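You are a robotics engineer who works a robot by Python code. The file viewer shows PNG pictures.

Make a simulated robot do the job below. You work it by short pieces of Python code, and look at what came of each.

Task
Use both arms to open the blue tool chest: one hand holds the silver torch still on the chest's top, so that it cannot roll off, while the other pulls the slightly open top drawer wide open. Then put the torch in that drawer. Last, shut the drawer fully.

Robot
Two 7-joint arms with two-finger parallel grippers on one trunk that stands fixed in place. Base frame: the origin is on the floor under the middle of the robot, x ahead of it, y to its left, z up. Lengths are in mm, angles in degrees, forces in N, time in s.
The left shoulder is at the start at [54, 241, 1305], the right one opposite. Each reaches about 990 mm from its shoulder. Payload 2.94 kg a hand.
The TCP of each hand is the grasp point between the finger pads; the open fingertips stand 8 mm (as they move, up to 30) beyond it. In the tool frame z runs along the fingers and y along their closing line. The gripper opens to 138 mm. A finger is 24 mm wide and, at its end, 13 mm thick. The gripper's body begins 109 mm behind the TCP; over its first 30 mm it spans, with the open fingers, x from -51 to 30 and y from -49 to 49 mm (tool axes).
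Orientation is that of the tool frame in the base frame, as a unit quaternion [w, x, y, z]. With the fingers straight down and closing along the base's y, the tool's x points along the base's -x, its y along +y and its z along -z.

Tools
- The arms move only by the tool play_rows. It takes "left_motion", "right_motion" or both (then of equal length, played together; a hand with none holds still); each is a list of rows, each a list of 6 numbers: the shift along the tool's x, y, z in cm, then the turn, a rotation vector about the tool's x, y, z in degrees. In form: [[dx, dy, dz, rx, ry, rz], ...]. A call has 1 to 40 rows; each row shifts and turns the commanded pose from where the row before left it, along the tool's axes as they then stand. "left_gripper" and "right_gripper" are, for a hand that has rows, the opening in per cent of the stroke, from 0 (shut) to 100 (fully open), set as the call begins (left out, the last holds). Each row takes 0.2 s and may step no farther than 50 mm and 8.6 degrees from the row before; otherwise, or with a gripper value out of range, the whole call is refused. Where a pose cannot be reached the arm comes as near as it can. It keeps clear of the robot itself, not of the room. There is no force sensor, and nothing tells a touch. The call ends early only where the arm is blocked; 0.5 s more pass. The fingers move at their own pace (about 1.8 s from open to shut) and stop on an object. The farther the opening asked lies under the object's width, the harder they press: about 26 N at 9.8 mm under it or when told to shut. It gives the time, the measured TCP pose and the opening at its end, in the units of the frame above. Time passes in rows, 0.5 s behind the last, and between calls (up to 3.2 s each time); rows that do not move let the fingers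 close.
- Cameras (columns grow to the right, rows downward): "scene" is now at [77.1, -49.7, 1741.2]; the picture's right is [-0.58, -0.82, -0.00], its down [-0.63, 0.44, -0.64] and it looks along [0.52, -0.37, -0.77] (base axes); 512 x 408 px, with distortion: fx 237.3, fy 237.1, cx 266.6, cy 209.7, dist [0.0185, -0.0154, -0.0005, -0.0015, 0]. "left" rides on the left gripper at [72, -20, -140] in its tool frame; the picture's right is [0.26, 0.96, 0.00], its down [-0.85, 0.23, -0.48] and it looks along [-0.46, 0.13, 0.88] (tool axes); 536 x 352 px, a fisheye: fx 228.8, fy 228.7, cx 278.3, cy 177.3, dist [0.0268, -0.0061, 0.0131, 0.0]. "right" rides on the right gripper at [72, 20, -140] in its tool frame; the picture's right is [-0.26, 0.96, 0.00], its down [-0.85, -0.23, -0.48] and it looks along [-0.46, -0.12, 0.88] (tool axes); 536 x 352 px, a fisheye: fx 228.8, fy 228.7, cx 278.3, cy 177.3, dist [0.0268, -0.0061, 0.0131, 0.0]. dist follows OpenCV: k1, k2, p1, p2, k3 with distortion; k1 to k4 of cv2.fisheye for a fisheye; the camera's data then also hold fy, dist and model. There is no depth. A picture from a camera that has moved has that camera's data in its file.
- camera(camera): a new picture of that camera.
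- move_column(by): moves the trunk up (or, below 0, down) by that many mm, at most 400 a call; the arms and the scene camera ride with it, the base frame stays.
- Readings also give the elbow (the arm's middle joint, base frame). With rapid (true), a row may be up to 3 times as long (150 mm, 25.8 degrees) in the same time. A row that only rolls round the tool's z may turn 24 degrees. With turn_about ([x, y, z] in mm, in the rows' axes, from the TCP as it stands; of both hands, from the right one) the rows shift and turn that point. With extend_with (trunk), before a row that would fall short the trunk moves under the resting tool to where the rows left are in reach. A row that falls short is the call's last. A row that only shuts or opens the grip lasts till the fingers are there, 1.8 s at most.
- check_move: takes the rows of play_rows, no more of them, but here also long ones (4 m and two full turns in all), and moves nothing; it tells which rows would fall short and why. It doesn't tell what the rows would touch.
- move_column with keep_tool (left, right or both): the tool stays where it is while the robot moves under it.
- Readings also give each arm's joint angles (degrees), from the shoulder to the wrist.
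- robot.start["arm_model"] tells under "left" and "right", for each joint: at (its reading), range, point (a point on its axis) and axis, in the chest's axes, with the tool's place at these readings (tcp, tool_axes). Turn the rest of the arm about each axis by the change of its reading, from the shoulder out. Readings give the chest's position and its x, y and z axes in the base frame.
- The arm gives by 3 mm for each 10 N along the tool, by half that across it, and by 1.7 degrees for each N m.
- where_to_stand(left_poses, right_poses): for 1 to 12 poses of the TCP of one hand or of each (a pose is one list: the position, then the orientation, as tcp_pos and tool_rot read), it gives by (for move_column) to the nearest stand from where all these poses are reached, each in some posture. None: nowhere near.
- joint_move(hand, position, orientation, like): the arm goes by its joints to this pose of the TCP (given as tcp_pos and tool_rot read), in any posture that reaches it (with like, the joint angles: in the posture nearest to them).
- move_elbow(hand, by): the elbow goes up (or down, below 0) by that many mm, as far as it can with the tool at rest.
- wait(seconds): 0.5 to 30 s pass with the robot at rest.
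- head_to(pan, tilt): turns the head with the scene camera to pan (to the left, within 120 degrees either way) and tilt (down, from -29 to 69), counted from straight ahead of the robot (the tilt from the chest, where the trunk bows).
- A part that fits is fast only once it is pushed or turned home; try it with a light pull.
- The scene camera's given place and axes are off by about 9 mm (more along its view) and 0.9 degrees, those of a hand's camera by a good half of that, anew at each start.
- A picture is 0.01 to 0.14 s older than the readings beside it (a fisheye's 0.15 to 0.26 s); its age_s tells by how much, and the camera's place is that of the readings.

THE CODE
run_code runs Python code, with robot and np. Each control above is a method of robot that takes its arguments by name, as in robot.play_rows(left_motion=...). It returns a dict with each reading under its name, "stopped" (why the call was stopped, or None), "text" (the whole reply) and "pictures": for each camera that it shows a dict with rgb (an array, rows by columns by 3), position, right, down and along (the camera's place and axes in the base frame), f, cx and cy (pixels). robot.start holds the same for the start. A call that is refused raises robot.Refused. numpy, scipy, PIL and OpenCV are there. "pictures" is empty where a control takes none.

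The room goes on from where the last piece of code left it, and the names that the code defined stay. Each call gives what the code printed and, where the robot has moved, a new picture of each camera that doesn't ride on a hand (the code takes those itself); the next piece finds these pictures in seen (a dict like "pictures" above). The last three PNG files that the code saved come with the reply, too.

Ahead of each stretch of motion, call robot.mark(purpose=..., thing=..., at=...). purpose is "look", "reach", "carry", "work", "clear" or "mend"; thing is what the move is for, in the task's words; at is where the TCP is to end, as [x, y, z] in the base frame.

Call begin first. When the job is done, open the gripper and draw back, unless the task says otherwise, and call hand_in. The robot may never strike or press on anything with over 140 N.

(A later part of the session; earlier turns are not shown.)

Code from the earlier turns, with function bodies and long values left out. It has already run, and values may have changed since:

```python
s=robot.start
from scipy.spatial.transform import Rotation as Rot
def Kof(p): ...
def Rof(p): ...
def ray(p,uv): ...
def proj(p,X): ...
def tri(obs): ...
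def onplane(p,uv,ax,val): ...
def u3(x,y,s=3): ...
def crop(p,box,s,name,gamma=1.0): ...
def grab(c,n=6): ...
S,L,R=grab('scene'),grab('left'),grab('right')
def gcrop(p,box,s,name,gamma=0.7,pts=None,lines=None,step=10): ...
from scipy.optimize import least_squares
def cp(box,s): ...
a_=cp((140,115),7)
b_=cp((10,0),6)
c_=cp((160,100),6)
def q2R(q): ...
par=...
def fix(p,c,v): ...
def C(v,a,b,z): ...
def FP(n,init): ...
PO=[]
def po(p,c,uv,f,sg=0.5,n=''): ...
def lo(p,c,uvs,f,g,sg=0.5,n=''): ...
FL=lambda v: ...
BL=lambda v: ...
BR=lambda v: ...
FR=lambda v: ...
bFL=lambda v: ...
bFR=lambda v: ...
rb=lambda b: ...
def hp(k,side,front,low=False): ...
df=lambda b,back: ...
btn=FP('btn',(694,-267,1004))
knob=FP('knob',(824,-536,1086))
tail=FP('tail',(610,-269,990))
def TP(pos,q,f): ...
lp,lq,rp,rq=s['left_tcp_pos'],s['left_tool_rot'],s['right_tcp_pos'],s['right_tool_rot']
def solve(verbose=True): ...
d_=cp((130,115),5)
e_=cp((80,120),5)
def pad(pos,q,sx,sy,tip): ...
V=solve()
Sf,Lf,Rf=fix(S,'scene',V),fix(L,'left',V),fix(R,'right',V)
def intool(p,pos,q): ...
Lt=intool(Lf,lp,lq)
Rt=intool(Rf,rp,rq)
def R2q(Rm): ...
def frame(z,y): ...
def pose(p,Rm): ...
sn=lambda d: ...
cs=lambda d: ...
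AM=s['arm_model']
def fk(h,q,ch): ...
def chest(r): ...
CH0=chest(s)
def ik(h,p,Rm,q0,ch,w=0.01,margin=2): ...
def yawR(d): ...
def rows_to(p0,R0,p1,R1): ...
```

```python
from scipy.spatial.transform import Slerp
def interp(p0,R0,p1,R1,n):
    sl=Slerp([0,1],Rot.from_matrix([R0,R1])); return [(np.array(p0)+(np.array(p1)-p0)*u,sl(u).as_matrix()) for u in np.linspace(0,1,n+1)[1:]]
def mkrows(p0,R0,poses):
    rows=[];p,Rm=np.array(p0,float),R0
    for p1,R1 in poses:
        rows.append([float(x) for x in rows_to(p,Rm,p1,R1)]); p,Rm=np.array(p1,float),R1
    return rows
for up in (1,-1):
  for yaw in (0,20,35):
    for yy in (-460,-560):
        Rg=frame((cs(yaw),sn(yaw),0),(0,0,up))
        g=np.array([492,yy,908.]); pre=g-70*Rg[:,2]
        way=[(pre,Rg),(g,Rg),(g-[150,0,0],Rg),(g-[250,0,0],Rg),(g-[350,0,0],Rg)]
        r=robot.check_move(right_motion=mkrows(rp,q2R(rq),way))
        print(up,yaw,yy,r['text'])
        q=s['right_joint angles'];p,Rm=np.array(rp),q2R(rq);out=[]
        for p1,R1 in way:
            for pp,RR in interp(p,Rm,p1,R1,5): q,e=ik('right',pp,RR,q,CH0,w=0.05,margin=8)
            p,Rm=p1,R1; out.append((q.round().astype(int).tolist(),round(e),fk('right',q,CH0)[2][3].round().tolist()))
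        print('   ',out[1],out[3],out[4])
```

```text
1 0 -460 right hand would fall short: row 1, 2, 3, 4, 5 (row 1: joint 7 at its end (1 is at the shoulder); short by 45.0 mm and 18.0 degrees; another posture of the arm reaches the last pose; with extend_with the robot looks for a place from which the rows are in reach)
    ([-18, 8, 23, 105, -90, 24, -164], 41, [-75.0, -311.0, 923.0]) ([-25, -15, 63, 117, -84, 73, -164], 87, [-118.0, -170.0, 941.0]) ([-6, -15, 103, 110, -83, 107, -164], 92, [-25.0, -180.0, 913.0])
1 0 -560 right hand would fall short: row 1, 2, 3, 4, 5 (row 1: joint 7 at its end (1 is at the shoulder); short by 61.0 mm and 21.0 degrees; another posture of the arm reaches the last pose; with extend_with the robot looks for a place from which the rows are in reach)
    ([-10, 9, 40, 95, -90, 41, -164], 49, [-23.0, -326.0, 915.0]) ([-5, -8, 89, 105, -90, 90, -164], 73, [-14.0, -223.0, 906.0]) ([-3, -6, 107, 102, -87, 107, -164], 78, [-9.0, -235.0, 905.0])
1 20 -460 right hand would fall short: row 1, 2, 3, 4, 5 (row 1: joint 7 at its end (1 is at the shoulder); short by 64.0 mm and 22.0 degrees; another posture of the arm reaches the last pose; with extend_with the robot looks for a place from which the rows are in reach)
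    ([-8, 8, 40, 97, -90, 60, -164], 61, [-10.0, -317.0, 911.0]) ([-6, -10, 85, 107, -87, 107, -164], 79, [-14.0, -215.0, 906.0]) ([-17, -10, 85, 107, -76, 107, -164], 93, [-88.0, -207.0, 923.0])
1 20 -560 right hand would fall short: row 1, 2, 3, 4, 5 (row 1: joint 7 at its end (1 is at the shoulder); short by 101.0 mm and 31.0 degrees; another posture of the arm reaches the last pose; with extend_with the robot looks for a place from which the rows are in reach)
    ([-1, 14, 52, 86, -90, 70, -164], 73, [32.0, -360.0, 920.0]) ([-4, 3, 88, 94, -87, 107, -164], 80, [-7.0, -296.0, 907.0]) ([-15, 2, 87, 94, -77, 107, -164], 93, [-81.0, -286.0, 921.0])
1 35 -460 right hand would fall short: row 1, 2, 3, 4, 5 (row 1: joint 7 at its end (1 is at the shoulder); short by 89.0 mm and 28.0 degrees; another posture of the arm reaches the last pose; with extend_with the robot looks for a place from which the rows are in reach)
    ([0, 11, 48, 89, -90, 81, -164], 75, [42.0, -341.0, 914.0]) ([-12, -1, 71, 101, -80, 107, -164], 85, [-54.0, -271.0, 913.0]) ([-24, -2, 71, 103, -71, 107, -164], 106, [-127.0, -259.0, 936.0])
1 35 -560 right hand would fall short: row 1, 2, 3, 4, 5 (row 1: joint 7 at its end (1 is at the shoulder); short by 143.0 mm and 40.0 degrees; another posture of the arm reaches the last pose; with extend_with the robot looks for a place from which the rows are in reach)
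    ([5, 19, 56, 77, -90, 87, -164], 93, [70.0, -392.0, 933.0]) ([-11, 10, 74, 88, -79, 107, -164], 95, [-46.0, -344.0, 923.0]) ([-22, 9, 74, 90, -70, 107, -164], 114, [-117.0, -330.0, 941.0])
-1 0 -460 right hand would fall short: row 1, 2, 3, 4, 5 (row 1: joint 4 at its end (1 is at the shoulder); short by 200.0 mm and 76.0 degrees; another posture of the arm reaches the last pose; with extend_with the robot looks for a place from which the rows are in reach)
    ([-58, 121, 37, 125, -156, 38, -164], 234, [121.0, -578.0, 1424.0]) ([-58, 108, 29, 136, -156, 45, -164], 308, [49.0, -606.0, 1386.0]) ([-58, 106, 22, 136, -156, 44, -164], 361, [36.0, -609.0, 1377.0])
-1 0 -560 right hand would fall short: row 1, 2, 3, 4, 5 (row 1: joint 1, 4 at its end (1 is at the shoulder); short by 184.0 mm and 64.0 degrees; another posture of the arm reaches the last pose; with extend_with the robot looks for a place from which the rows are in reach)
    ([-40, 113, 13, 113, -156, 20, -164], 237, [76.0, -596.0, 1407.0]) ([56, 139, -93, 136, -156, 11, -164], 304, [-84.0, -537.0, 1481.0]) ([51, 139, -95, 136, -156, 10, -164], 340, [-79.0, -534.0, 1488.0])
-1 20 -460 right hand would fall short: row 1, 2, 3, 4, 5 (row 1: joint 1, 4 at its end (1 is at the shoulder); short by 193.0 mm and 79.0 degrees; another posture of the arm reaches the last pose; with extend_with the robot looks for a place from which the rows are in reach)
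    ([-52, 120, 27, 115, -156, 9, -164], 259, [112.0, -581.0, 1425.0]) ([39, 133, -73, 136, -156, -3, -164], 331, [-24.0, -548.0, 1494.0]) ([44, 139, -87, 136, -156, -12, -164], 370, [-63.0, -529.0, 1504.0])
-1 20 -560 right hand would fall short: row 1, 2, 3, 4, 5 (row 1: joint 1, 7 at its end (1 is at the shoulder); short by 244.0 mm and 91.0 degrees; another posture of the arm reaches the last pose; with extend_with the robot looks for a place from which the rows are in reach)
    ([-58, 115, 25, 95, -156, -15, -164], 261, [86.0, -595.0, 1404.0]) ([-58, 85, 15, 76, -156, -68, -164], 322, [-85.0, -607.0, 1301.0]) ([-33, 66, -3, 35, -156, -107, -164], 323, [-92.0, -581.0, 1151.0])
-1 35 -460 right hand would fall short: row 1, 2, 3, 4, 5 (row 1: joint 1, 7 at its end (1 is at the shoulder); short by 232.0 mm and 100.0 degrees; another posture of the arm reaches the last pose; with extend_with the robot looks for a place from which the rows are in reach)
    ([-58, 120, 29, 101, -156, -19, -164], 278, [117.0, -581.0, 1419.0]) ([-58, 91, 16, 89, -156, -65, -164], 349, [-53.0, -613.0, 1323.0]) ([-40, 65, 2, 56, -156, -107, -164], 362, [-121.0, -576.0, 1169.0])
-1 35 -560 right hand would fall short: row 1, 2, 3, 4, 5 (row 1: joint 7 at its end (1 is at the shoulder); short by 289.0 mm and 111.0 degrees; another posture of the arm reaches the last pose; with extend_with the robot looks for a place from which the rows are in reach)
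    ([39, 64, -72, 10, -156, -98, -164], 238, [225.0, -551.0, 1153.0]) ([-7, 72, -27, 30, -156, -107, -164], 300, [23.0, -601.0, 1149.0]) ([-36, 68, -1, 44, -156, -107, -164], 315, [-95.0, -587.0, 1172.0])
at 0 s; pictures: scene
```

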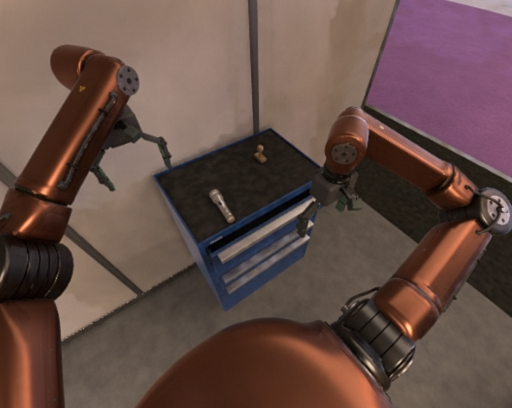

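```python
def rotm(a,th):
    K=np.array([[0,-a[2],a[1]],[a[2],0,-a[0]],[-a[1],a[0],0]]); return np.eye(3)+np.sin(th)*K+(1-np.cos(th))*K@K
AMn={h:dict(p=np.array(AM[h]['point']),a=np.array(AM[h]['axis'])/np.linalg.norm(AM[h]['axis'],axis=1)[:,None],at=np.array(AM[h]['at']),tcp=np.array(AM[h]['tcp']),ta=np.array(AM[h]['tool_axes']).T,rg=np.array(AM[h]['range'])) for h in AM}
def fkJ(h,q,ch):
    m=AMn[h]; Rm=ch[1].copy(); t=ch[0].astype(float).copy(); pts=[];ax=[]
    for i in range(7):
        p=m['p'][i];a=m['a'][i]; pts.append(Rm@p+t); ax.append(Rm@a)
        Ri=rotm(a,np.radians(q[i]-m['at'][i])); t=t+Rm@(p-Ri@p); Rm=Rm@Ri
    T=Rm@m['tcp']+t; pts=np.array(pts);ax=np.array(ax)
    J=np.vstack([np.cross(ax,T-pts).T,300*ax.T])*np.pi/180
    return T,Rm@m['ta'],pts,J
def ik2(h,p,Rm,q0,ch,it=60,center=0.0):
    rg=AMn[h]['rg']; q=np.array(q0,float)
    for i in range(it):
        T,RT,_,J=fkJ(h,q,ch); e=np.r_[p-T,300*Rot.from_matrix(Rm@RT.T).as_rotvec()]
        Jp=J.T@np.linalg.inv(J@J.T+0.05*np.eye(6)); dq=Jp@e
        if center:
            g=1/np.maximum(q-rg[:,0],3)**2-1/np.maximum(rg[:,1]-q,3)**2
            dn=(np.eye(7)-np.linalg.pinv(J)@J)@g*center; dq+=dn*min(1,2/max(np.abs(dn).max(),1e-9))
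        dq*=min(1,15/max(np.abs(dq).max(),1e-9)); q=np.clip(q+dq,rg[:,0],rg[:,1])
        if np.abs(dq).max()<0.02: break
    return q,np.linalg.norm(e)
def marg(h,q): rg=AMn[h]['rg']; return np.minimum(q-rg[:,0],rg[:,1]-q).min()
rng=np.random.default_rng(0); rg=AMn['right']['rg']
for up in (1,-1):
  for yaw,yy in ((0,-480),(0,-600),(20,-480),(35,-480)):
        Rg=frame((cs(yaw),sn(yaw),0),(0,0,up)); g=np.array([492,yy,908.]); sols=[]
        for k in range(25):
            q,e=ik2('right',g,Rg,rng.uniform(rg[:,0],rg[:,1]),CH0,it=120,center=1500)
            if e<2 and not any(np.abs(q-x).max()<25 for x in sols): sols.append(q)
        for q in sols:
            q0=q.copy();o=[]
            for dx in range(50,401,50):
                q,e=ik2('right',g-[dx,0,0],Rg,q,CH0,center=1500); o.append((round(marg('right',q)),round(e)))
                if dx==350:q1=q.copy()
            print(up,yaw,yy,q0.round().astype(int),fkJ('right',q0,CH0)[2][3].round(),'->',q1.round().astype(int),fkJ('right',q1,CH0)[2][3].round(),o[3:])
```

```text
2, 0), (28, 0), (26, 0), (24, 0), (23, 0)]
1 20 -480 [  23   84  -82   85 -106  -63  -82] [ 110. -612. 1223.] -> [ -31   87  -63   92 -121  -93  -94] [ -49. -615. 1249.] [(37, 0), (32, 0), (27, 0), (22, 0), (18, 0)]
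1 20 -480 [-18  26  26 105 114 -41  10] [ -72. -420.  960.] -> [-44   1  57 110 129 -83  -1] [-235. -252. 1006.] [(29, 0), (26, 0), (24, 0), (22, 0), (20, 0)]
1 20 -480 [ 17  86 -78 107  83  61  74] [  91. -616. 1226.] -> [-34  88 -70 111  56  91  66] [ -56. -614. 1260.] [(28, 0), (29, 0), (29, 0), (24, 0), (19, 0)]
1 20 -480 [  33   -6  104   86 -122  108  166] [ 219. -224.  949.] -> [-51  10  31  94 -39  75 149] [-268. -294. 1044.] [(22, 0), (16, 0), (15, 0), (15, 0), (14, 0)]
1 20 -480 [-22  47  -8  96   7  29 123] [ -76. -513. 1033.] -> [-51  10  31  94 -39  75 149] [-268. -294. 1044.] [(16, 0), (15, 0), (15, 0), (15, 0), (14, 0)]
1 20 -480 [   1   81  -50   85 -119  -52  -77] [  55. -613. 1192.] -> [ -31   87  -63   92 -121  -93  -94] [ -49. -615. 1249.] [(38, 0), (32, 0), (27, 0), (22, 0), (18, 0)]
1 20 -480 [ -3  81 -51 106  75  50  76] [  36. -613. 1192.] -> [-34  88 -70 111  56  91  66] [ -56. -614. 1260.] [(28, 0), (29, 0), (29, 0), (24, 0), (19, 0)]
1 35 -480 [  31   83  -88   74 -123  -69  -66] [ 136. -606. 1224.] -> [ -23   89  -66   86 -132  -94  -86] [ -22. -619. 1253.] [(34, 0), (30, 0), (25, 0), (21, 0), (18, 0)]
1 35 -480 [  2  79 -56  92  49  56 101] [  53. -610. 1182.] -> [-31  89 -70 102  45  91  75] [ -44. -616. 1264.] [(40, 0), (35, 0), (29, 0), (24, 0), (20, 0)]
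1 35 -480 [-13  63 -24  86  17  47 123] [ -13. -575. 1099.] -> [-31  89 -70 102  45  91  75] [ -44. -616. 1264.] [(32, 0), (36, 0), (30, 0), (24, 0), (20, 0)]
1 35 -480 [ -9  26  34  93 114 -66   9] [ -13. -428.  951.] -> [-43  14  52 102 134 -92  -4] [-236. -332. 1020.] [(34, 0), (30, 0), (26, 0), (23, 0), (18, 0)]
1 35 -480 [  23    4   86   73 -113  110  169] [ 177. -297.  933.] -> [-51  25  24  87 -33  83 145] [-259. -382. 1069.] [(22, 0), (16, 0), (15, 0), (15, 0), (14, 0)]
-1 0 -480 [  61   -7  130  115   42 -112  168] [ 342. -175. 1060.] -> [-59   1  40 118 143 -54 163] [-295. -222. 1076.] [(0, 103), (0, 115), (0, 119), (7, 0), (7, 1)]
-1 0 -480 [-20  16  11  99 -38  17 -33] [ -89. -351.  937.] -> [-51  -8  36 103 -44  63 -30] [-249. -181. 1028.] [(21, 0), (18, 0), (16, 0), (15, 0), (13, 0)]
-1 0 -480 [  -9   75  -39  118  106   52 -136] [  14. -604. 1162.] -> [ -40   83  -63  122   70   92 -126] [ -89. -604. 1244.] [(17, 0), (18, 0), (19, 0), (22, 0), (18, 0)]
-1 0 -480 [  34   82 -102   97  -74  -76   74] [ 142. -604. 1219.] -> [ -38   81  -60  101 -107  -93   75] [ -85. -604. 1231.] [(35, 0), (31, 0), (26, 0), (22, 0), (18, 0)]
-1 0 -480 [ -5  75 -47  96 -90 -53  71] [  29. -604. 1158.] -> [ -38   81  -60  101 -107  -93   75] [ -85. -604. 1231.] [(37, 0), (31, 0), (26, 0), (22, 0), (18, 0)]
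-1 0 -480 [  18   83  -76  118  111   69 -130] [ 100. -612. 1213.] -> [ -40   83  -63  122   70   92 -126] [ -89. -604. 1244.] [(17, 0), (18, 0), (19, 0), (22, 0), (18, 0)]
-1 0 -480 [ 169  145  141  111   98   50 -131] [   8. -578. 1169.] -> [ 143  136  112  114   69   95 -123] [ -72. -586. 1248.] [(13, 0), (13, 0), (12, 0), (11, 0), (9, 0)]
-1 0 -480 [ -18   62  -21   95 -106  -36   74] [ -39. -572. 1101.] -> [ -38   81  -60  101 -107  -93   75] [ -85. -604. 1231.] [(38, 0), (31, 0), (26, 0), (22, 0), (18, 0)]
-1 0 -480 [ -24   26    4  115   50    1 -113] [-110. -408.  968.] -> [-51  -8  36 103 -44  63 -30] [-249. -181. 1028.] [(19, 0), (18, 0), (16, 0), (15, 0), (13, 0)]
-1 0 -480 [-25  35  12 112 150  -4 158] [-108. -463. 1002.] -> [-59   1  40 118 143 -54 163] [-295. -222. 1076.] [(15, 0), (11, 0), (8, 0), (7, 0), (7, 1)]
-1 0 -600 [ -2   8  50  81 -78  52  -7] [  27. -322.  910.] -> [-41   5  49  88 -43  69 -22] [-218. -278.  993.] [(31, 0), (28, 0), (26, 0), (25, 0), (25, 0)]
-1 0 -600 [-22  41  20  96 152 -17 163] [ -86. -498. 1022.] -> [-54  17  45 101 152 -56 163] [-282. -334. 1075.] [(10, 0), (10, 0), (10, 0), (9, 0), (9, 0)]
-1 0 -600 [ 169  141  141   95   86   50 -108] [  15. -587. 1191.] -> [ 142  133  117   98   72   97 -104] [ -62. -592. 1263.] [(16, 0), (16, 0), (15, 0), (14, 0), (11, 0)]
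-1 0 -600 [-15  24  21  84 -38  29 -26] [ -54. -408.  949.] -> [-41   5  48  88 -43  69 -22] [-219. -278.  993.] [(29, 0), (27, 0), (26, 0), (25, 0), (25, 0)]
-1 0 -600 [  57   12  128   98   33 -113  167] [ 348. -300. 1064.] -> [-54  17  45 101 152 -56 163] [-282. -334. 1075.] [(0, 119), (10, 0), (10, 0), (9, 0), (9, 0)]
-1 0 -600 [-21  36   7  92   4  19 -57] [ -81. -465.  992.] -> [-41   5  48  88 -43  69 -22] [-219. -278.  994.] [(26, 0), (25, 0), (25, 0), (25, 0), (25, 0)]
-1 0 -600 [  15   87  -75  104  102   65 -110] [  85. -618. 1234.] -> [ -41   87  -59  107   74   95 -107] [ -74. -610. 1264.] [(32, 0), (29, 0), (24, 0), (20, 0), (16, 0)]
-1 0 -600 [  -9   13   42  103   92  -42 -160] [ -22. -349.  920.] -> [  -9   -4  101  108  104 -100 -164] [ -46. -248.  910.] [(8, 0), (8, 0), (8, 0), (8, 0), (7, 0)]
-1 0 -600 [  -9   81  -43  103   95   52 -112] [  21. -614. 1196.] -> [ -41   87  -59  107   74   95 -107] [ -73. -610. 1264.] [(32, 0), (29, 0), (24, 0), (20, 0), (16, 0)]
-1 0 -600 [ 14  85 -76  81 -89 -64  93] [  84. -616. 1220.] -> [ -40   85  -55   85 -104  -96   94] [ -74. -609. 1253.] [(33, 0), (28, 0), (24, 0), (19, 0), (16, 0)]
-1 0 -600 [  -8   78  -40   80 -104  -51   95] [  21. -611. 1182.] -> [ -40   85  -55   85 -104  -96   94] [ -74. -609. 1253.] [(35, 0), (29, 0), (24, 0), (19, 0), (16, 0)]
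-1 0 -600 [-23  44   1  98  39  18 -85] [ -87. -504. 1029.] -> [-41   5  48  88 -43  69 -23] [-220. -278.  994.] [(23, 0), (24, 0), (25, 0), (25, 0), (25, 0)]
-1 20 -480 [  -3   81  -51  106   75   50 -104] [  36. -613. 1192.] -> [ -35   88  -68  111   56   91 -114] [ -60. -613. 1261.] [(29, 0), (29, 0), (29, 0), (24, 0), (20, 0)]
-1 20 -480 [-11  16  29  84 -63  54 -11] [ -30. -363.  926.] -> [-46   4  41  93 -48  82 -24] [-240. -266. 1011.] [(26, 0), (23, 0), (22, 0), (20, 0), (19, 0)]
-1 20 -480 [170 143 138  97  62  47 -96] [  14. -582. 1178.] -> [ 143  133  113  103   53   92 -111] [ -59. -593. 1263.] [(15, 0), (16, 0), (15, 0), (14, 0), (12, 0)]
-1 20 -480 [  17   86  -78  107   83   61 -106] [  91. -616. 1226.] -> [ -35   88  -68  111   56   91 -114] [ -60. -613. 1261.] [(28, 0), (29, 0), (29, 0), (24, 0), (20, 0)]
-1 20 -480 [-22  46  12 100 153 -29 164] [ -77. -517. 1038.] -> [-57  17  38 107 148 -69 162] [-293. -331. 1090.] [(11, 0), (11, 0), (11, 0), (9, 0), (8, 0)]
-1 20 -480 [  23   84  -83   85 -105  -64   97] [ 112. -612. 1223.] -> [ -30   87  -64   92 -120  -93   86] [ -47. -615. 1249.] [(36, 0), (31, 0), (26, 0), (22, 0), (18, 0)]
-1 20 -480 [-22  47  -8  96   9  29 -58] [ -75. -515. 1036.] -> [-46   4  41  93 -48  82 -24] [-240. -266. 1011.] [(22, 0), (22, 0), (22, 0), (20, 0), (19, 0)]
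-1 20 -480 [   5   82  -55   85 -116  -54  101] [  64. -614. 1198.] -> [ -30   87  -64   92 -120  -93   86] [ -47. -615. 1249.] [(37, 0), (31, 0), (26, 0), (22, 0), (18, 0)]
-1 35 -480 [   4   10   55   95   94  -88 -165] [  67. -340.  915.] -> [ -25    1   76  104  120 -112 -169] [-138. -277.  942.] [(7, 0), (6, 0), (4, 0), (3, 0), (0, 7)]
-1 35 -480 [-14  58 -18  83   7  47 -50] [ -23. -559. 1075.] -> [-46  19  32  86 -42  88 -29] [-243. -353. 1035.] [(24, 0), (22, 0), (22, 0), (20, 0), (17, 0)]
-1 35 -480 [ 15  83 -76  94  59  62 -85] [  90. -613. 1211.] -> [ -33   89  -68  102   44   90 -105] [ -48. -616. 1264.] [(40, 0), (36, 0), (30, 0), (25, 0), (20, 0)]
-1 35 -480 [-10  33  15  74 -44  61 -19] [ -17. -457.  970.] -> [-46  19  32  86 -42  88 -29] [-243. -353. 1035.] [(28, 0), (24, 0), (22, 0), (20, 0), (17, 0)]
-1 35 -480 [  25   83  -79   74 -127  -67  116] [ 123. -609. 1218.] -> [ -22   89  -68   86 -131  -94   93] [ -19. -620. 1253.] [(33, 0), (29, 0), (25, 0), (21, 0), (17, 0)]
-1 35 -480 [-15  53   8  87 156 -48 164] [ -30. -547. 1060.] -> [-54  29  36  99 150 -79 161] [-269. -404. 1100.] [(10, 0), (11, 0), (11, 0), (11, 0), (10, 0)]
at 0 s; pictures: none, as the robot has not moved
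```

```python
qs=np.array(s['right_joint angles'])
for up,yaw,qi in [(1,0,[-10,72,-35,100,-100,-45,-100]),(1,15,[-10,75,-40,95,-115,-50,-85]),(-1,15,[-20,70,-30,105,60,45,-100])]:
    Rg=frame((cs(yaw),sn(yaw),0),(0,0,up)); g=np.array([492,-470,908.]); pre=g-80*Rg[:,2]
    qe,e=ik2('right',pre,Rg,qi,CH0); print('qe',qe.round(),e)
    path=[]
    for u in np.linspace(0,1,11)[1:]:
        T,RT,pts,_=fkJ('right',qs+(qe-qs)*u,CH0); path.append((T,RT)); print('  ',T.round(),RT[:,2].round(2),RT[:,1].round(2),pts[3].round())
    way=path+[(g,Rg),(g-[150,0,0],Rg),(g-[250,0,0],Rg),(g-[350,0,0],Rg),(g-[400,0,0],Rg),(g+[50,0,0],Rg)]
    r=robot.check_move(right_motion=mkrows(rp,q2R(rq),way)); print(r['text'], [k for k in r])
```

```text
qe [ -23.   73.  -34.  102.  -98.  -54. -110.] 0.001320793008107124
   [ 357. -389. 1153.] [ 0.12  0.16 -0.98] [0.13 0.98 0.18] [  56. -622. 1297.]
   [ 409. -375. 1114.] [ 0.26  0.28 -0.92] [0.24 0.91 0.35] [  50. -623. 1280.]
   [ 455. -372. 1077.] [ 0.41  0.36 -0.84] [0.33 0.8  0.5 ] [  43. -623. 1262.]
   [ 491. -377. 1042.] [ 0.55  0.38 -0.74] [0.38 0.67 0.63] [  35. -622. 1245.]
   [ 514. -390. 1009.] [ 0.68  0.37 -0.63] [0.4  0.54 0.74] [  25. -620. 1229.]
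   [ 524. -408.  978.] [ 0.8   0.32 -0.52] [0.38 0.4  0.83] [  13. -617. 1213.]
   [ 518. -427.  952.] [ 0.89  0.25 -0.39] [0.33 0.28 0.9 ] [  -0. -614. 1199.]
   [ 497. -446.  930.] [ 0.95  0.17 -0.27] [0.24 0.17 0.96] [ -14. -609. 1185.]
   [ 461. -460.  915.] [ 0.99  0.08 -0.13] [0.13 0.07 0.99] [ -30. -603. 1172.]
   [ 412. -470.  908.] [ 1. -0.  0.] [ 0. -0.  1.] [ -46. -597. 1161.]
every row is in reach ['stopped', 'text', 'every row is in reach', 'pictures']
qe [ -17.   81.  -39.   92. -116.  -56.  -85.] 0.12525911703495743
   [ 367. -399. 1155.] [ 0.15  0.13 -0.98] [0.18 0.97 0.15] [  57. -622. 1303.]
   [ 428. -399. 1116.] [ 0.3   0.21 -0.93] [0.34 0.89 0.31] [  54. -622. 1291.]
   [ 480. -411. 1078.] [ 0.46  0.24 -0.86] [0.44 0.78 0.45] [  51. -623. 1279.]
   [ 519. -431. 1041.] [ 0.6   0.23 -0.76] [0.49 0.65 0.58] [  45. -623. 1267.]
   [ 543. -454. 1006.] [ 0.72  0.21 -0.66] [0.49 0.52 0.7 ] [  39. -623. 1255.]
   [ 550. -475.  975.] [ 0.82  0.18 -0.54] [0.43 0.41 0.8 ] [  32. -622. 1244.]
   [ 539. -491.  949.] [ 0.9   0.17 -0.41] [0.35 0.31 0.88] [  24. -621. 1233.]
   [ 513. -500.  929.] [ 0.95  0.17 -0.27] [0.24 0.22 0.95] [  15. -619. 1223.]
   [ 471. -499.  915.] [ 0.97  0.21 -0.14] [0.12 0.12 0.99] [   5. -617. 1213.]
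   [ 415. -491.  908.] [0.97 0.26 0.  ] [ 0. -0.  1.] [  -6. -614. 1205.]
every row is in reach ['stopped', 'text', 'every row is in reach', 'pictures']
qe [ -31.   72.  -25.  112.   66.   44. -105.] 0.0511282689006443
   [ 274. -356. 1180.] [-0.17  0.3  -0.94] [0.07 0.96 0.29] [  54. -622. 1297.]
   [ 257. -309. 1189.] [-0.3   0.57 -0.76] [0.24 0.82 0.52] [  47. -623. 1280.]
   [ 257. -277. 1215.] [-0.35  0.8  -0.49] [0.48 0.61 0.63] [  37. -623. 1262.]
   [ 279. -266. 1243.] [-0.3   0.94 -0.18] [0.73 0.34 0.59] [  26. -622. 1246.]
   [ 320. -277. 1260.] [-0.13  0.98  0.12] [0.91 0.08 0.4 ] [  13. -620. 1230.]
   [ 372. -310. 1252.] [0.11 0.93 0.34] [ 0.99 -0.15  0.08] [  -2. -617. 1216.]
   [ 420. -358. 1210.] [0.4  0.8  0.44] [ 0.91 -0.29 -0.3 ] [ -18. -612. 1202.]
   [ 451. -411. 1133.] [0.67 0.62 0.41] [ 0.69 -0.31 -0.66] [ -35. -607. 1190.]
   [ 452. -459. 1028.] [0.87 0.43 0.25] [ 0.36 -0.21 -0.91] [ -54. -601. 1180.]
   [ 415. -491.  908.] [ 0.97  0.26 -0.  ] [-0.  0. -1.] [ -74. -593. 1171.]
every row is in reach ['stopped', 'text', 'every row is in reach', 'pictures']
at 0 s; pictures: scene
```

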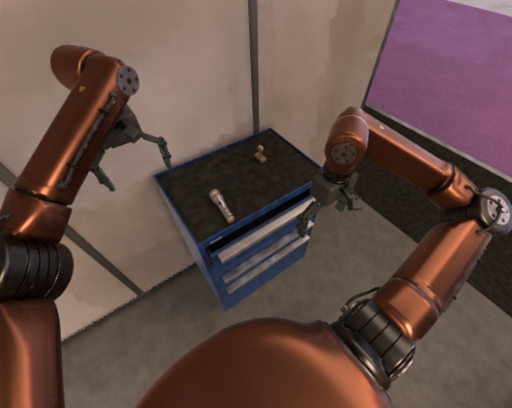

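```python
yawg=10
RgR=frame((cs(yawg),sn(yawg),0),(0,0,1)); gR=np.array([490,-465,908.]); preR=gR-75*RgR[:,2]
N=12
qe,e=ik2('right',preR,RgR,[-15,75,-38,100,-108,-50,-95],CH0)
def fres(x):
    Q=np.vstack([qs,x.reshape(N,7)]); r=[]
    r+=list(np.diff(Q,axis=0).ravel()*1.0); r+=list(np.diff(Q,2,axis=0).ravel()*2)
    for i in range(1,N+1):
        T,RT,_,_=fkJ('right',Q[i],CH0); u=i/N
        tgt=np.array(rp)+(preR-rp)*u+np.array([25,0,0])*np.sin(np.pi*u)
        r+=list((T-tgt)*(0.25 if i<N else 10))
    r+=list(Rot.from_matrix(RT@RgR.T).as_rotvec()*3000)
    return np.array(r)
x0=np.array([qs+(qe-qs)*u for u in np.linspace(0,1,N+1)[1:]]).ravel()
so=least_squares(fres,x0); Q=so.x.reshape(N,7)
from scipy.interpolate import CubicSpline
csq=CubicSpline(np.linspace(0,1,N+1),np.vstack([qs,Q]))
for q in Q:
    T,RT,pts,_=fkJ('right',q,CH0); print(q.round(),T.round(),RT[:,2].round(2),pts[3].round(),pts[5].round())
def ease(n,a=0.2):
    t=np.linspace(0,1,n+1); tt=(t[1:]+t[:-1])/2; v=np.minimum(1,np.minimum(tt,1-tt)/a); return np.cumsum(v)/v.sum()
n=24
T0,R0_,_,_=fkJ('right',qs,CH0); T1,R1_,_,_=fkJ('right',Q[-1],CH0)
pathR=[]
for u in ease(n):
    T,RT,_,_=fkJ('right',csq(u),CH0); pathR.append((T+(rp-T0)*(1-u)+(preR-T1)*u,RT))
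pathR[-1]=(preR,RgR)
tilt=28; tyaw=-4.3
RgL=yawR(tyaw)@frame((sn(tilt),0,-cs(tilt)),(0,1,0)); gL=np.array([672,-277,985.]); preL=gL-80*RgL[:,2]
sl=Slerp([0,1],Rot.from_matrix([q2R(lq),RgL]))
def bez(ps,u):
    ps=[np.array(p,float) for p in ps]
    while len(ps)>1: ps=[a+(b-a)*u for a,b in zip(ps[:-1],ps[1:])]
    return ps[0]
pathL=[(bez([lp,preL-70*RgL[:,2],preL],min(u,1)),sl(min(1,u*1.15)).as_matrix()) for u in ease(n)]
rowsR=mkrows(rp,q2R(rq),pathR); rowsL=mkrows(lp,q2R(lq),pathL)
for rr in(rowsL,rowsR):
    a=np.array(rr); print(np.linalg.norm(a[:,:3],axis=1).max(),np.linalg.norm(a[:,3:],axis=1).max())
print(robot.check_move(left_motion=rowsL,right_motion=rowsR)['text'])
extra=[(gR,RgR),(gR-[150,0,0],RgR),(gR-[250,0,0],RgR),(gR-[350,0,0],RgR),(gR-[400,0,0],RgR),(gR+[50,0,0],RgR)]
print(robot.check_move(left_motion=mkrows(lp,q2R(lq),pathL+[(gL,RgL)]*6),right_motion=mkrows(rp,q2R(rq),pathR+extra))['text'])
```

```text
[  -8.   91.   34.  121.  -76.  105. -139.] [ 320. -414. 1168.] [ 0.08  0.04 -1.  ] [  43. -623. 1297.] [ 298. -424. 1424.]
[ -15.   88.   37.  122.  -81.   98. -133.] [ 338. -419. 1142.] [ 0.17  0.07 -0.98] [  23. -623. 1280.] [ 293. -437. 1394.]
[ -22.   84.   40.  123.  -85.   89. -127.] [ 355. -424. 1116.] [ 0.28  0.1  -0.96] [-1.000e+00 -6.220e+02  1.263e+03] [ 284. -450. 1362.]
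[ -28.   81.   40.  125.  -90.   79. -122.] [ 371. -430. 1090.] [ 0.39  0.12 -0.91] [ -27. -618. 1248.] [ 272. -461. 1325.]
[ -33.   77.   40.  126.  -95.   68. -116.] [ 386. -436. 1065.] [ 0.5   0.14 -0.86] [ -55. -612. 1234.] [ 258. -470. 1285.]
[ -38.   73.   37.  126. -101.   55. -110.] [ 399. -442. 1040.] [ 0.61  0.14 -0.78] [ -82. -603. 1221.] [ 241. -478. 1240.]
[ -41.   70.   32.  126. -107.   42. -104.] [ 409. -448. 1016.] [ 0.72  0.14 -0.68] [-106. -593. 1208.] [ 224. -483. 1191.]
[ -43.   67.   26.  124. -113.   27.  -98.] [ 416. -455.  993.] [ 0.82  0.12 -0.56] [-123. -583. 1195.] [ 206. -487. 1138.]
[ -43.   64.   19.  121. -120.   12.  -92.] [ 421. -463.  971.] [ 0.9   0.11 -0.43] [-133. -574. 1180.] [ 190. -492. 1082.]
[ -41.   62.   11.  115. -127.   -3.  -86.] [ 423. -472.  950.] [ 0.95  0.1  -0.29] [-134. -567. 1162.] [ 178. -498. 1024.]
[ -38.   61.    4.  108. -135.  -18.  -80.] [ 422. -479.  929.] [ 0.98  0.12 -0.14] [-127. -562. 1141.] [ 170. -509.  965.]
[ -33.   59.   -3.   99. -142.  -33.  -74.] [ 416. -478.  908.] [ 0.98  0.17 -0.  ] [-113. -559. 1120.] [ 163. -523.  908.]
2.481460086706688 1.702397552685801
1.9910462115319325 7.15989644836609
every row is in reach
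every row is in reach
at 0 s; pictures: scene
```

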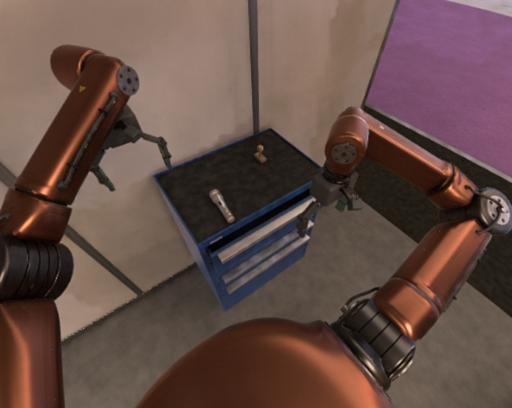

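```python
def show(r):
    print('stopped',r['stopped'])
    for k in ['time_s','left_tcp_pos','left_tool_rot','left_grip_width','left_joint angles','left_elbow','right_tcp_pos','right_tool_rot','right_grip_width','right_joint angles','right_elbow','chest position']: print(k,r.get(k))
robot.mark(purpose='reach',thing='silver torch and top drawer handle',at=[float(x) for x in preL])
r1=robot.play_rows(left_motion=rowsL,right_motion=rowsR,left_gripper=50,right_gripper=45)
show(r1); print(preL,R2q(RgL),preR,R2q(RgR))
S1,L1,R1=grab('scene'),grab('left'),grab('right')
gcrop(L1,(0,0,536,352),3,'b.png',step=20); gcrop(R1,(0,0,536,352),3,'c.png',step=20); gcrop(S1,(120,100,400,330),5,'a.png')
```

```text
stopped None
time_s 6.7
left_tcp_pos [634.8, -274.5, 1055.3]
left_tool_rot [0.241, 0.035, 0.97, -0.009]
left_grip_width 68.7
left_joint angles [98.1, -3.7, -79.2, 62.0, 64.9, -79.4, 84.2]
left_elbow [389.8, 70.8, 1290.4]
right_tcp_pos [416.3, -477.0, 908.6]
right_tool_rot [0.455, 0.456, 0.541, 0.541]
right_grip_width 62.1
right_joint angles [-30.3, 67.1, -14.0, 98.0, -126.1, -40.2, -85.6]
right_elbow [-81.1, -586.5, 1150.5]
chest position [12.5, 0.5, 1278.2]
[ 634.54799496 -274.1839696  1055.63580743] [0.24175159119718334, 0.03640139438641943, 0.9696126726256148, -0.009075886963072925] [ 416.13941852 -478.02361333  908.        ] [0.4545194776720437, 0.4545194776720437, 0.5416752204197018, 0.5416752204197018]
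at 7 s; pictures: scene, b.png, c.png, a.png
```

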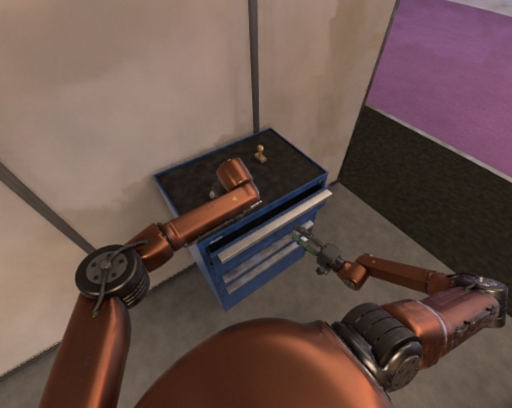

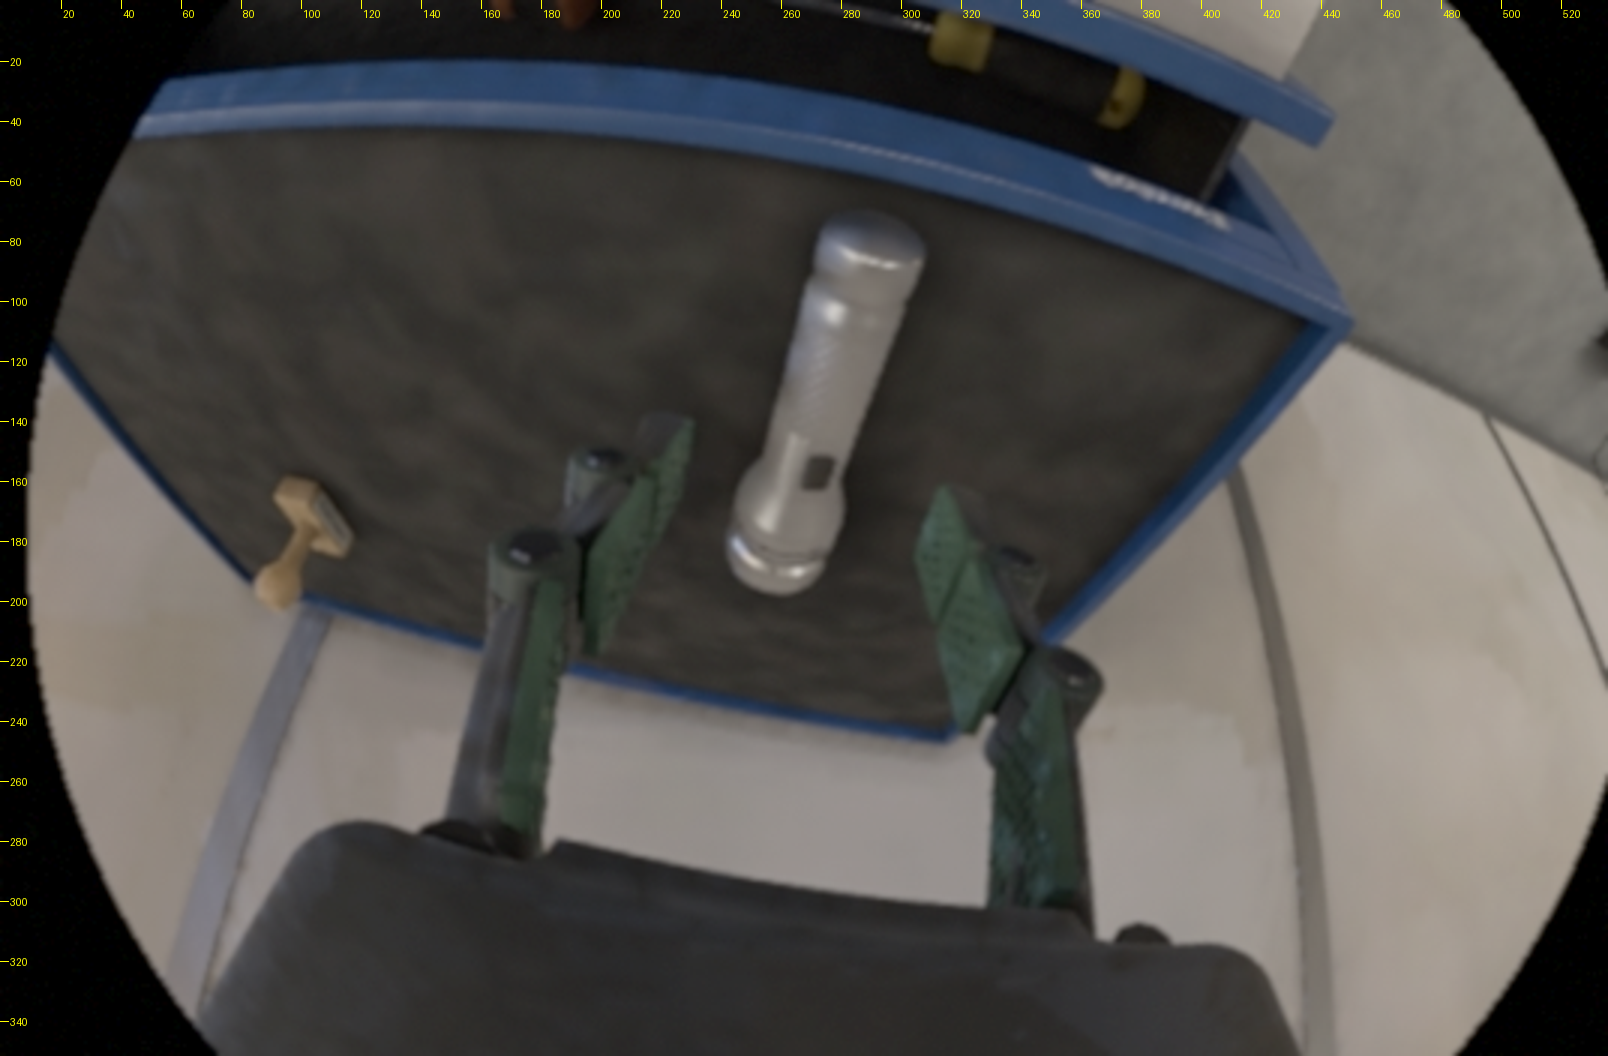

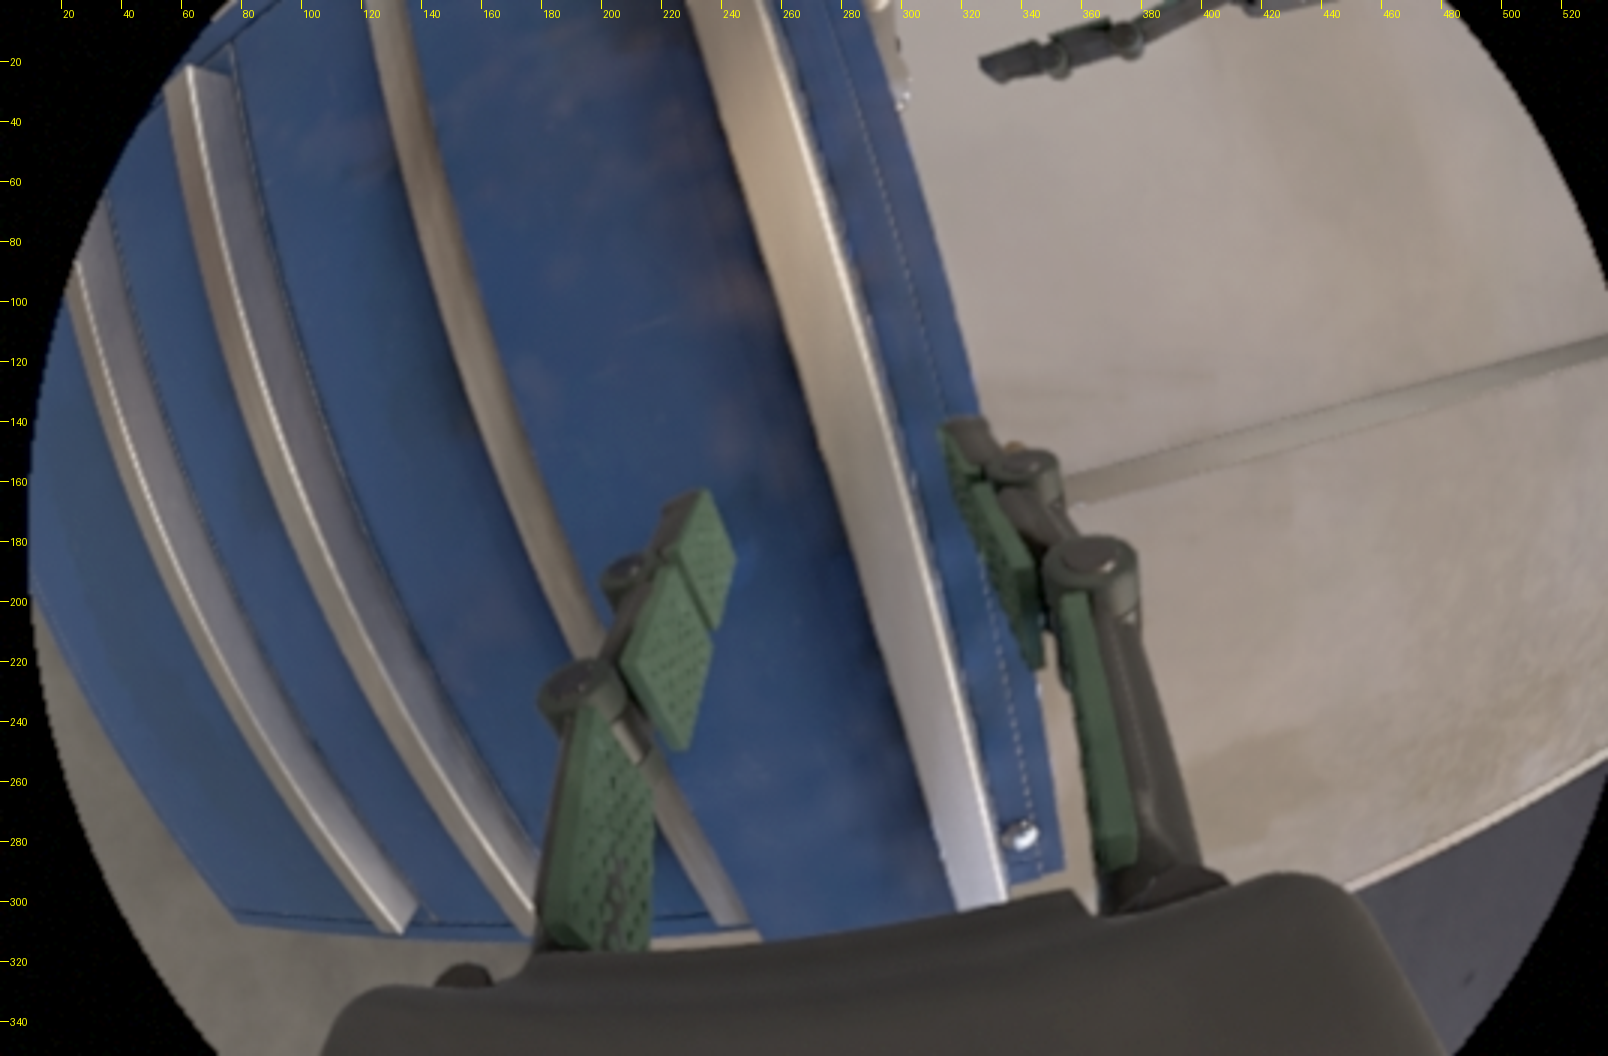

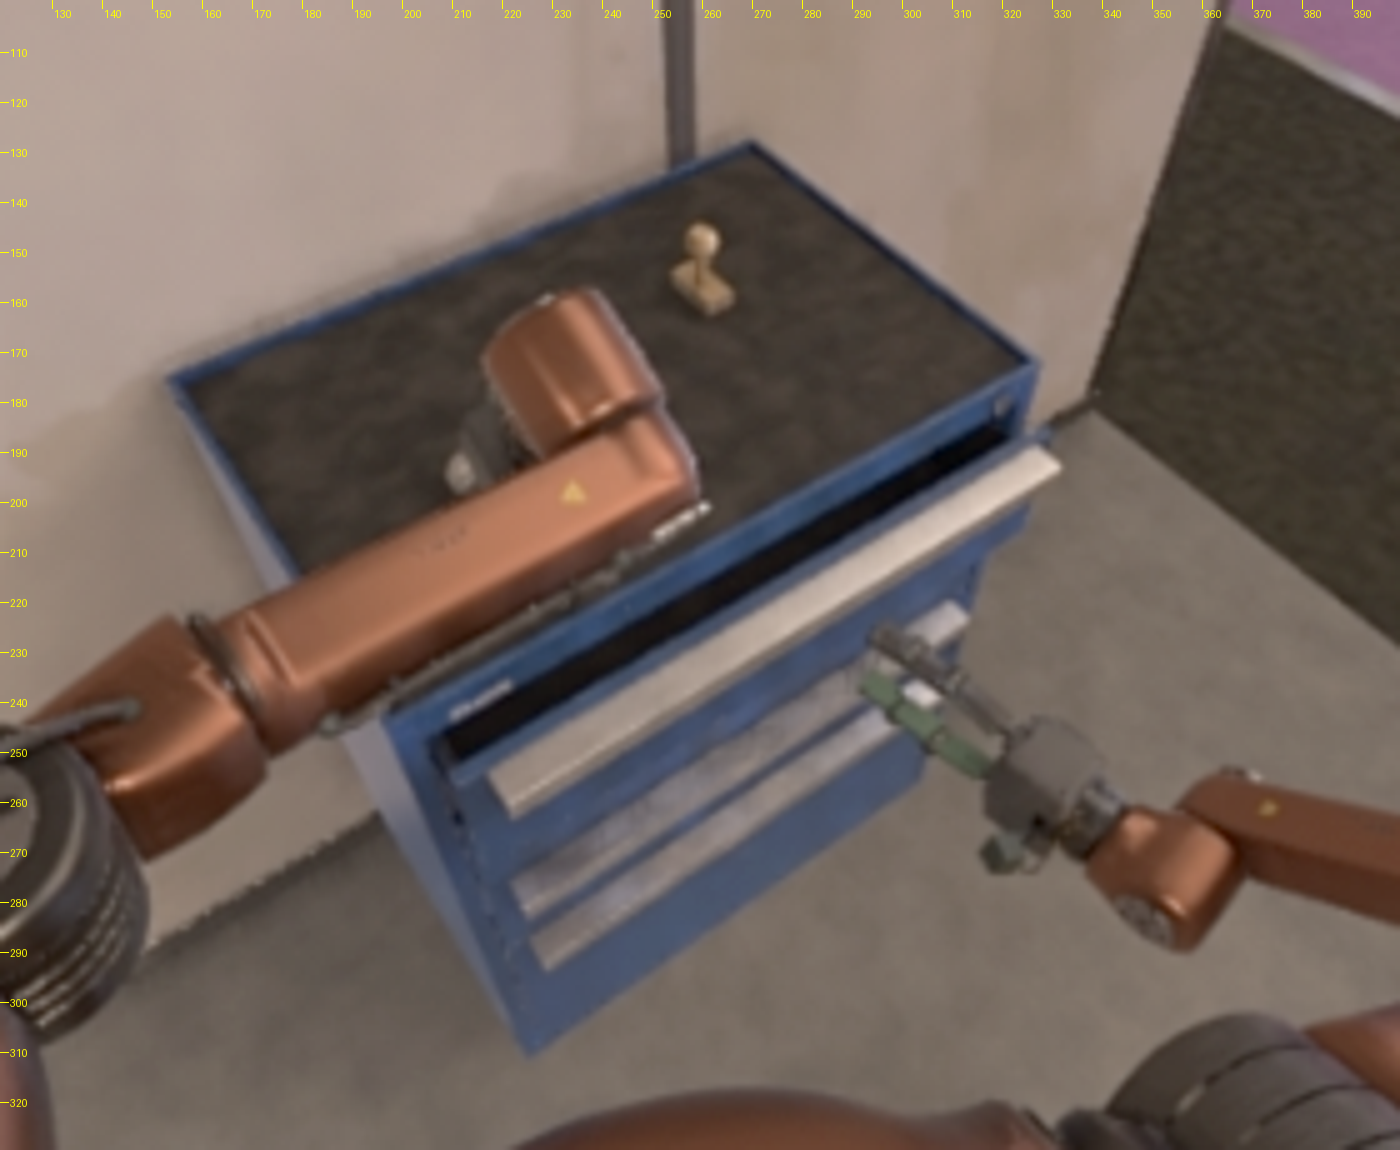

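```python
lp1,lq1,rp1,rq1=r1['left_tcp_pos'],r1['left_tool_rot'],r1['right_tcp_pos'],r1['right_tool_rot']
po(L1,'left',u3(1355,322),FL,.6,'FL1');po(L1,'left',u3(950,743),BL,.8,'BL1')
po(L1,'left',u3(817,472),btn,.5,'btn1');po(L1,'left',u3(278,585),knob,.5,'knob1');po(L1,'left',u3(871,241),tail,.8,'tail1')
po(L1,'left',u3(1336,119),lambda v:C(v,-v['op'],-v['db'],v['zd']),.6,'panelL1')
lo(L1,'left',[u3(200,135),u3(450,127),u3(700,150),u3(1000,218),u3(1250,298)],rb(0),rb(-600),.6,'rim in1')
lo(L1,'left',[u3(1200,508),u3(1070,632)],FL,BL,.6,'left rim1')
lo(L1,'left',[u3(50,355),u3(150,485),u3(240,580)],FR,BR,.7,'right rim1')
po(R1,'right',u3(1065,870),FR,.5,'FR1');po(R1,'right',u3(237,922),bFR,.7,'bFR1')
lo(R1,'right',[u3(905,120),u3(955,300),u3(1045,720)],FL,FR,.6,'front rim1')
lo(R1,'right',[u3(690,15),u3(765,260),u3(838,510),u3(905,730),u3(952,890)],hp(1,'L',1,1),hp(1,'R',1,1),.6,'h1 low1')
lo(R1,'right',[u3(768,15),u3(836,240),u3(905,500),u3(960,720),u3(1000,890)],hp(1,'L',1),hp(1,'R',1),.8,'h1 fr1')
po(R1,'right',u3(192,66),hp(2,'L',1),.7,'h2L1');po(R1,'right',u3(402,933),hp(3,'R',1),.7,'h3R1')
f_=cp((120,100),5)
po(S1,'scene',f_(1041,361),FR,.5,'FRs');po(S1,'scene',f_(1062,465),hp(1,'R',1),.6,'h1Rfs');po(S1,'scene',f_(1039,444),hp(1,'R',0),.6,'h1Rbs')
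V=solve()
L1f,R1f,S1f=fix(L1,'left',V),fix(R1,'right',V),fix(S1,'scene',V)
def seg(p,A,B,n=30): return proj(p,[np.array(A)+(np.array(B)-A)*u for u in np.linspace(0,1,n)])
gcrop(R1f,(170,100,380,270),7,'c.png',lines=[seg(R1f,hp(1,'L',1)(V),hp(1,'R',1)(V)),seg(R1f,hp(1,'L',1,1)(V),hp(1,'R',1,1)(V)),seg(R1f,hp(1,'L',0)(V),hp(1,'R',0)(V))])
gcrop(L1f,(180,50,380,250),7,'b.png')
```

```text
cost 68.90119920032268
{'x0': (573.9, 1.1), 'y0': (-111.6, 0.8), 'psi': (0.1, 0.1), 'W': (679.1, 1.7), 'D': (458.5, 1.5), 'H': (971.3, 0.5), 'zb': (122.1, 4.3), 'dh': (34.1, 0.6), 'hb': (46.9, 0.9), 'z1': (927.5, 0.6), 'z2': (627.1, 2.1), 'z3': (474.6, 2.6), 'lip': (23.4, 0.5), 'op': (48.2, 0.6), 'zd': (929.3, 1.6), 't': (16.4, 1.1), 'db': (22.1, 1.2), 'rim': (8.9, 0.6), 'px': (11.8, 0.2), 'py': (70.7, 0.6), 'pz': (7.0, 1.1), 'scenet0': (-0.6, 2.6), 'scener0': (-1.1, 0.1), 'scenet1': (4.3, 2.3), 'scener1': (1.3, 0.1), 'scenet2': (0.6, 2.2), 'scener2': (0.4, 0.1), 'leftt0': (6.4, 0.4), 'leftr0': (0.1, 0.1), 'leftt1': (-1.5, 0.6), 'leftr1': (0.6, 0.1), 'leftt2': (-8.2, 1.0), 'leftr2': (-0.2, 0.1), 'rightt0': (0.1, 0.4), 'rightr0': (-0.0, 0.1), 'rightt1': (-2.5, 0.7), 'rightr1': (0.3, 0.1), 'rightt2': (-3.8, 1.1), 'rightr2': (1.1, 0.1), 'btn0': (684.7, 1.3), 'btn1': (-271.2, 0.6), 'btn2': (995.2, 1.2), 'knob0': (852.8, 2.0), 'knob1': (-590.8, 2.1), 'knob2': (1025.2, 1.5), 'tail0': (599.7, 1.8), 'tail1': (-270.9, 0.7), 'tail2': (975.6, 2.5), 'pb': (-26.1, 1.1), 'pyb': (72.4, 0.7)}
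[('left', 'FL', [0.9, 0.2]), ('right', 'h3Lb', [0.7, 1.0]), ('left', 'panelL', [1.9, 0.4]), ('left', 'tail', [1.1, -0.1]), ('left', 'pad(1, -1, 1)', [0.2, 1.1]), ('right', 'pad(1, -1, 0)', [-1.3, -0.0]), ('right', 'pad(-1, -1, 0)', [1.9, 0.4]), ('right', 'pad(-1, 1, 1)', [0.2, -1.1]), ('scene', 'spadL', [0.7, 0.9]), ('left', 'FL1', [0.1, -0.9]), ('left', 'BL1', [-1.0, 1.1]), ('right', 'h2L1', [-1.2, -1.7]), ('left', 'panel b', -0.9), ('left', 'panel b', -0.9), ('right', 'panel b', 1.2), ('left', 'rim in1', 0.9), ('left', 'rim in1', -1.4), ('left', 'left rim1', -1.7), ('left', 'right rim1', -1.1), ('right', 'h1 fr1', -1.0)]
at 7 s; pictures: c.png, b.png
```

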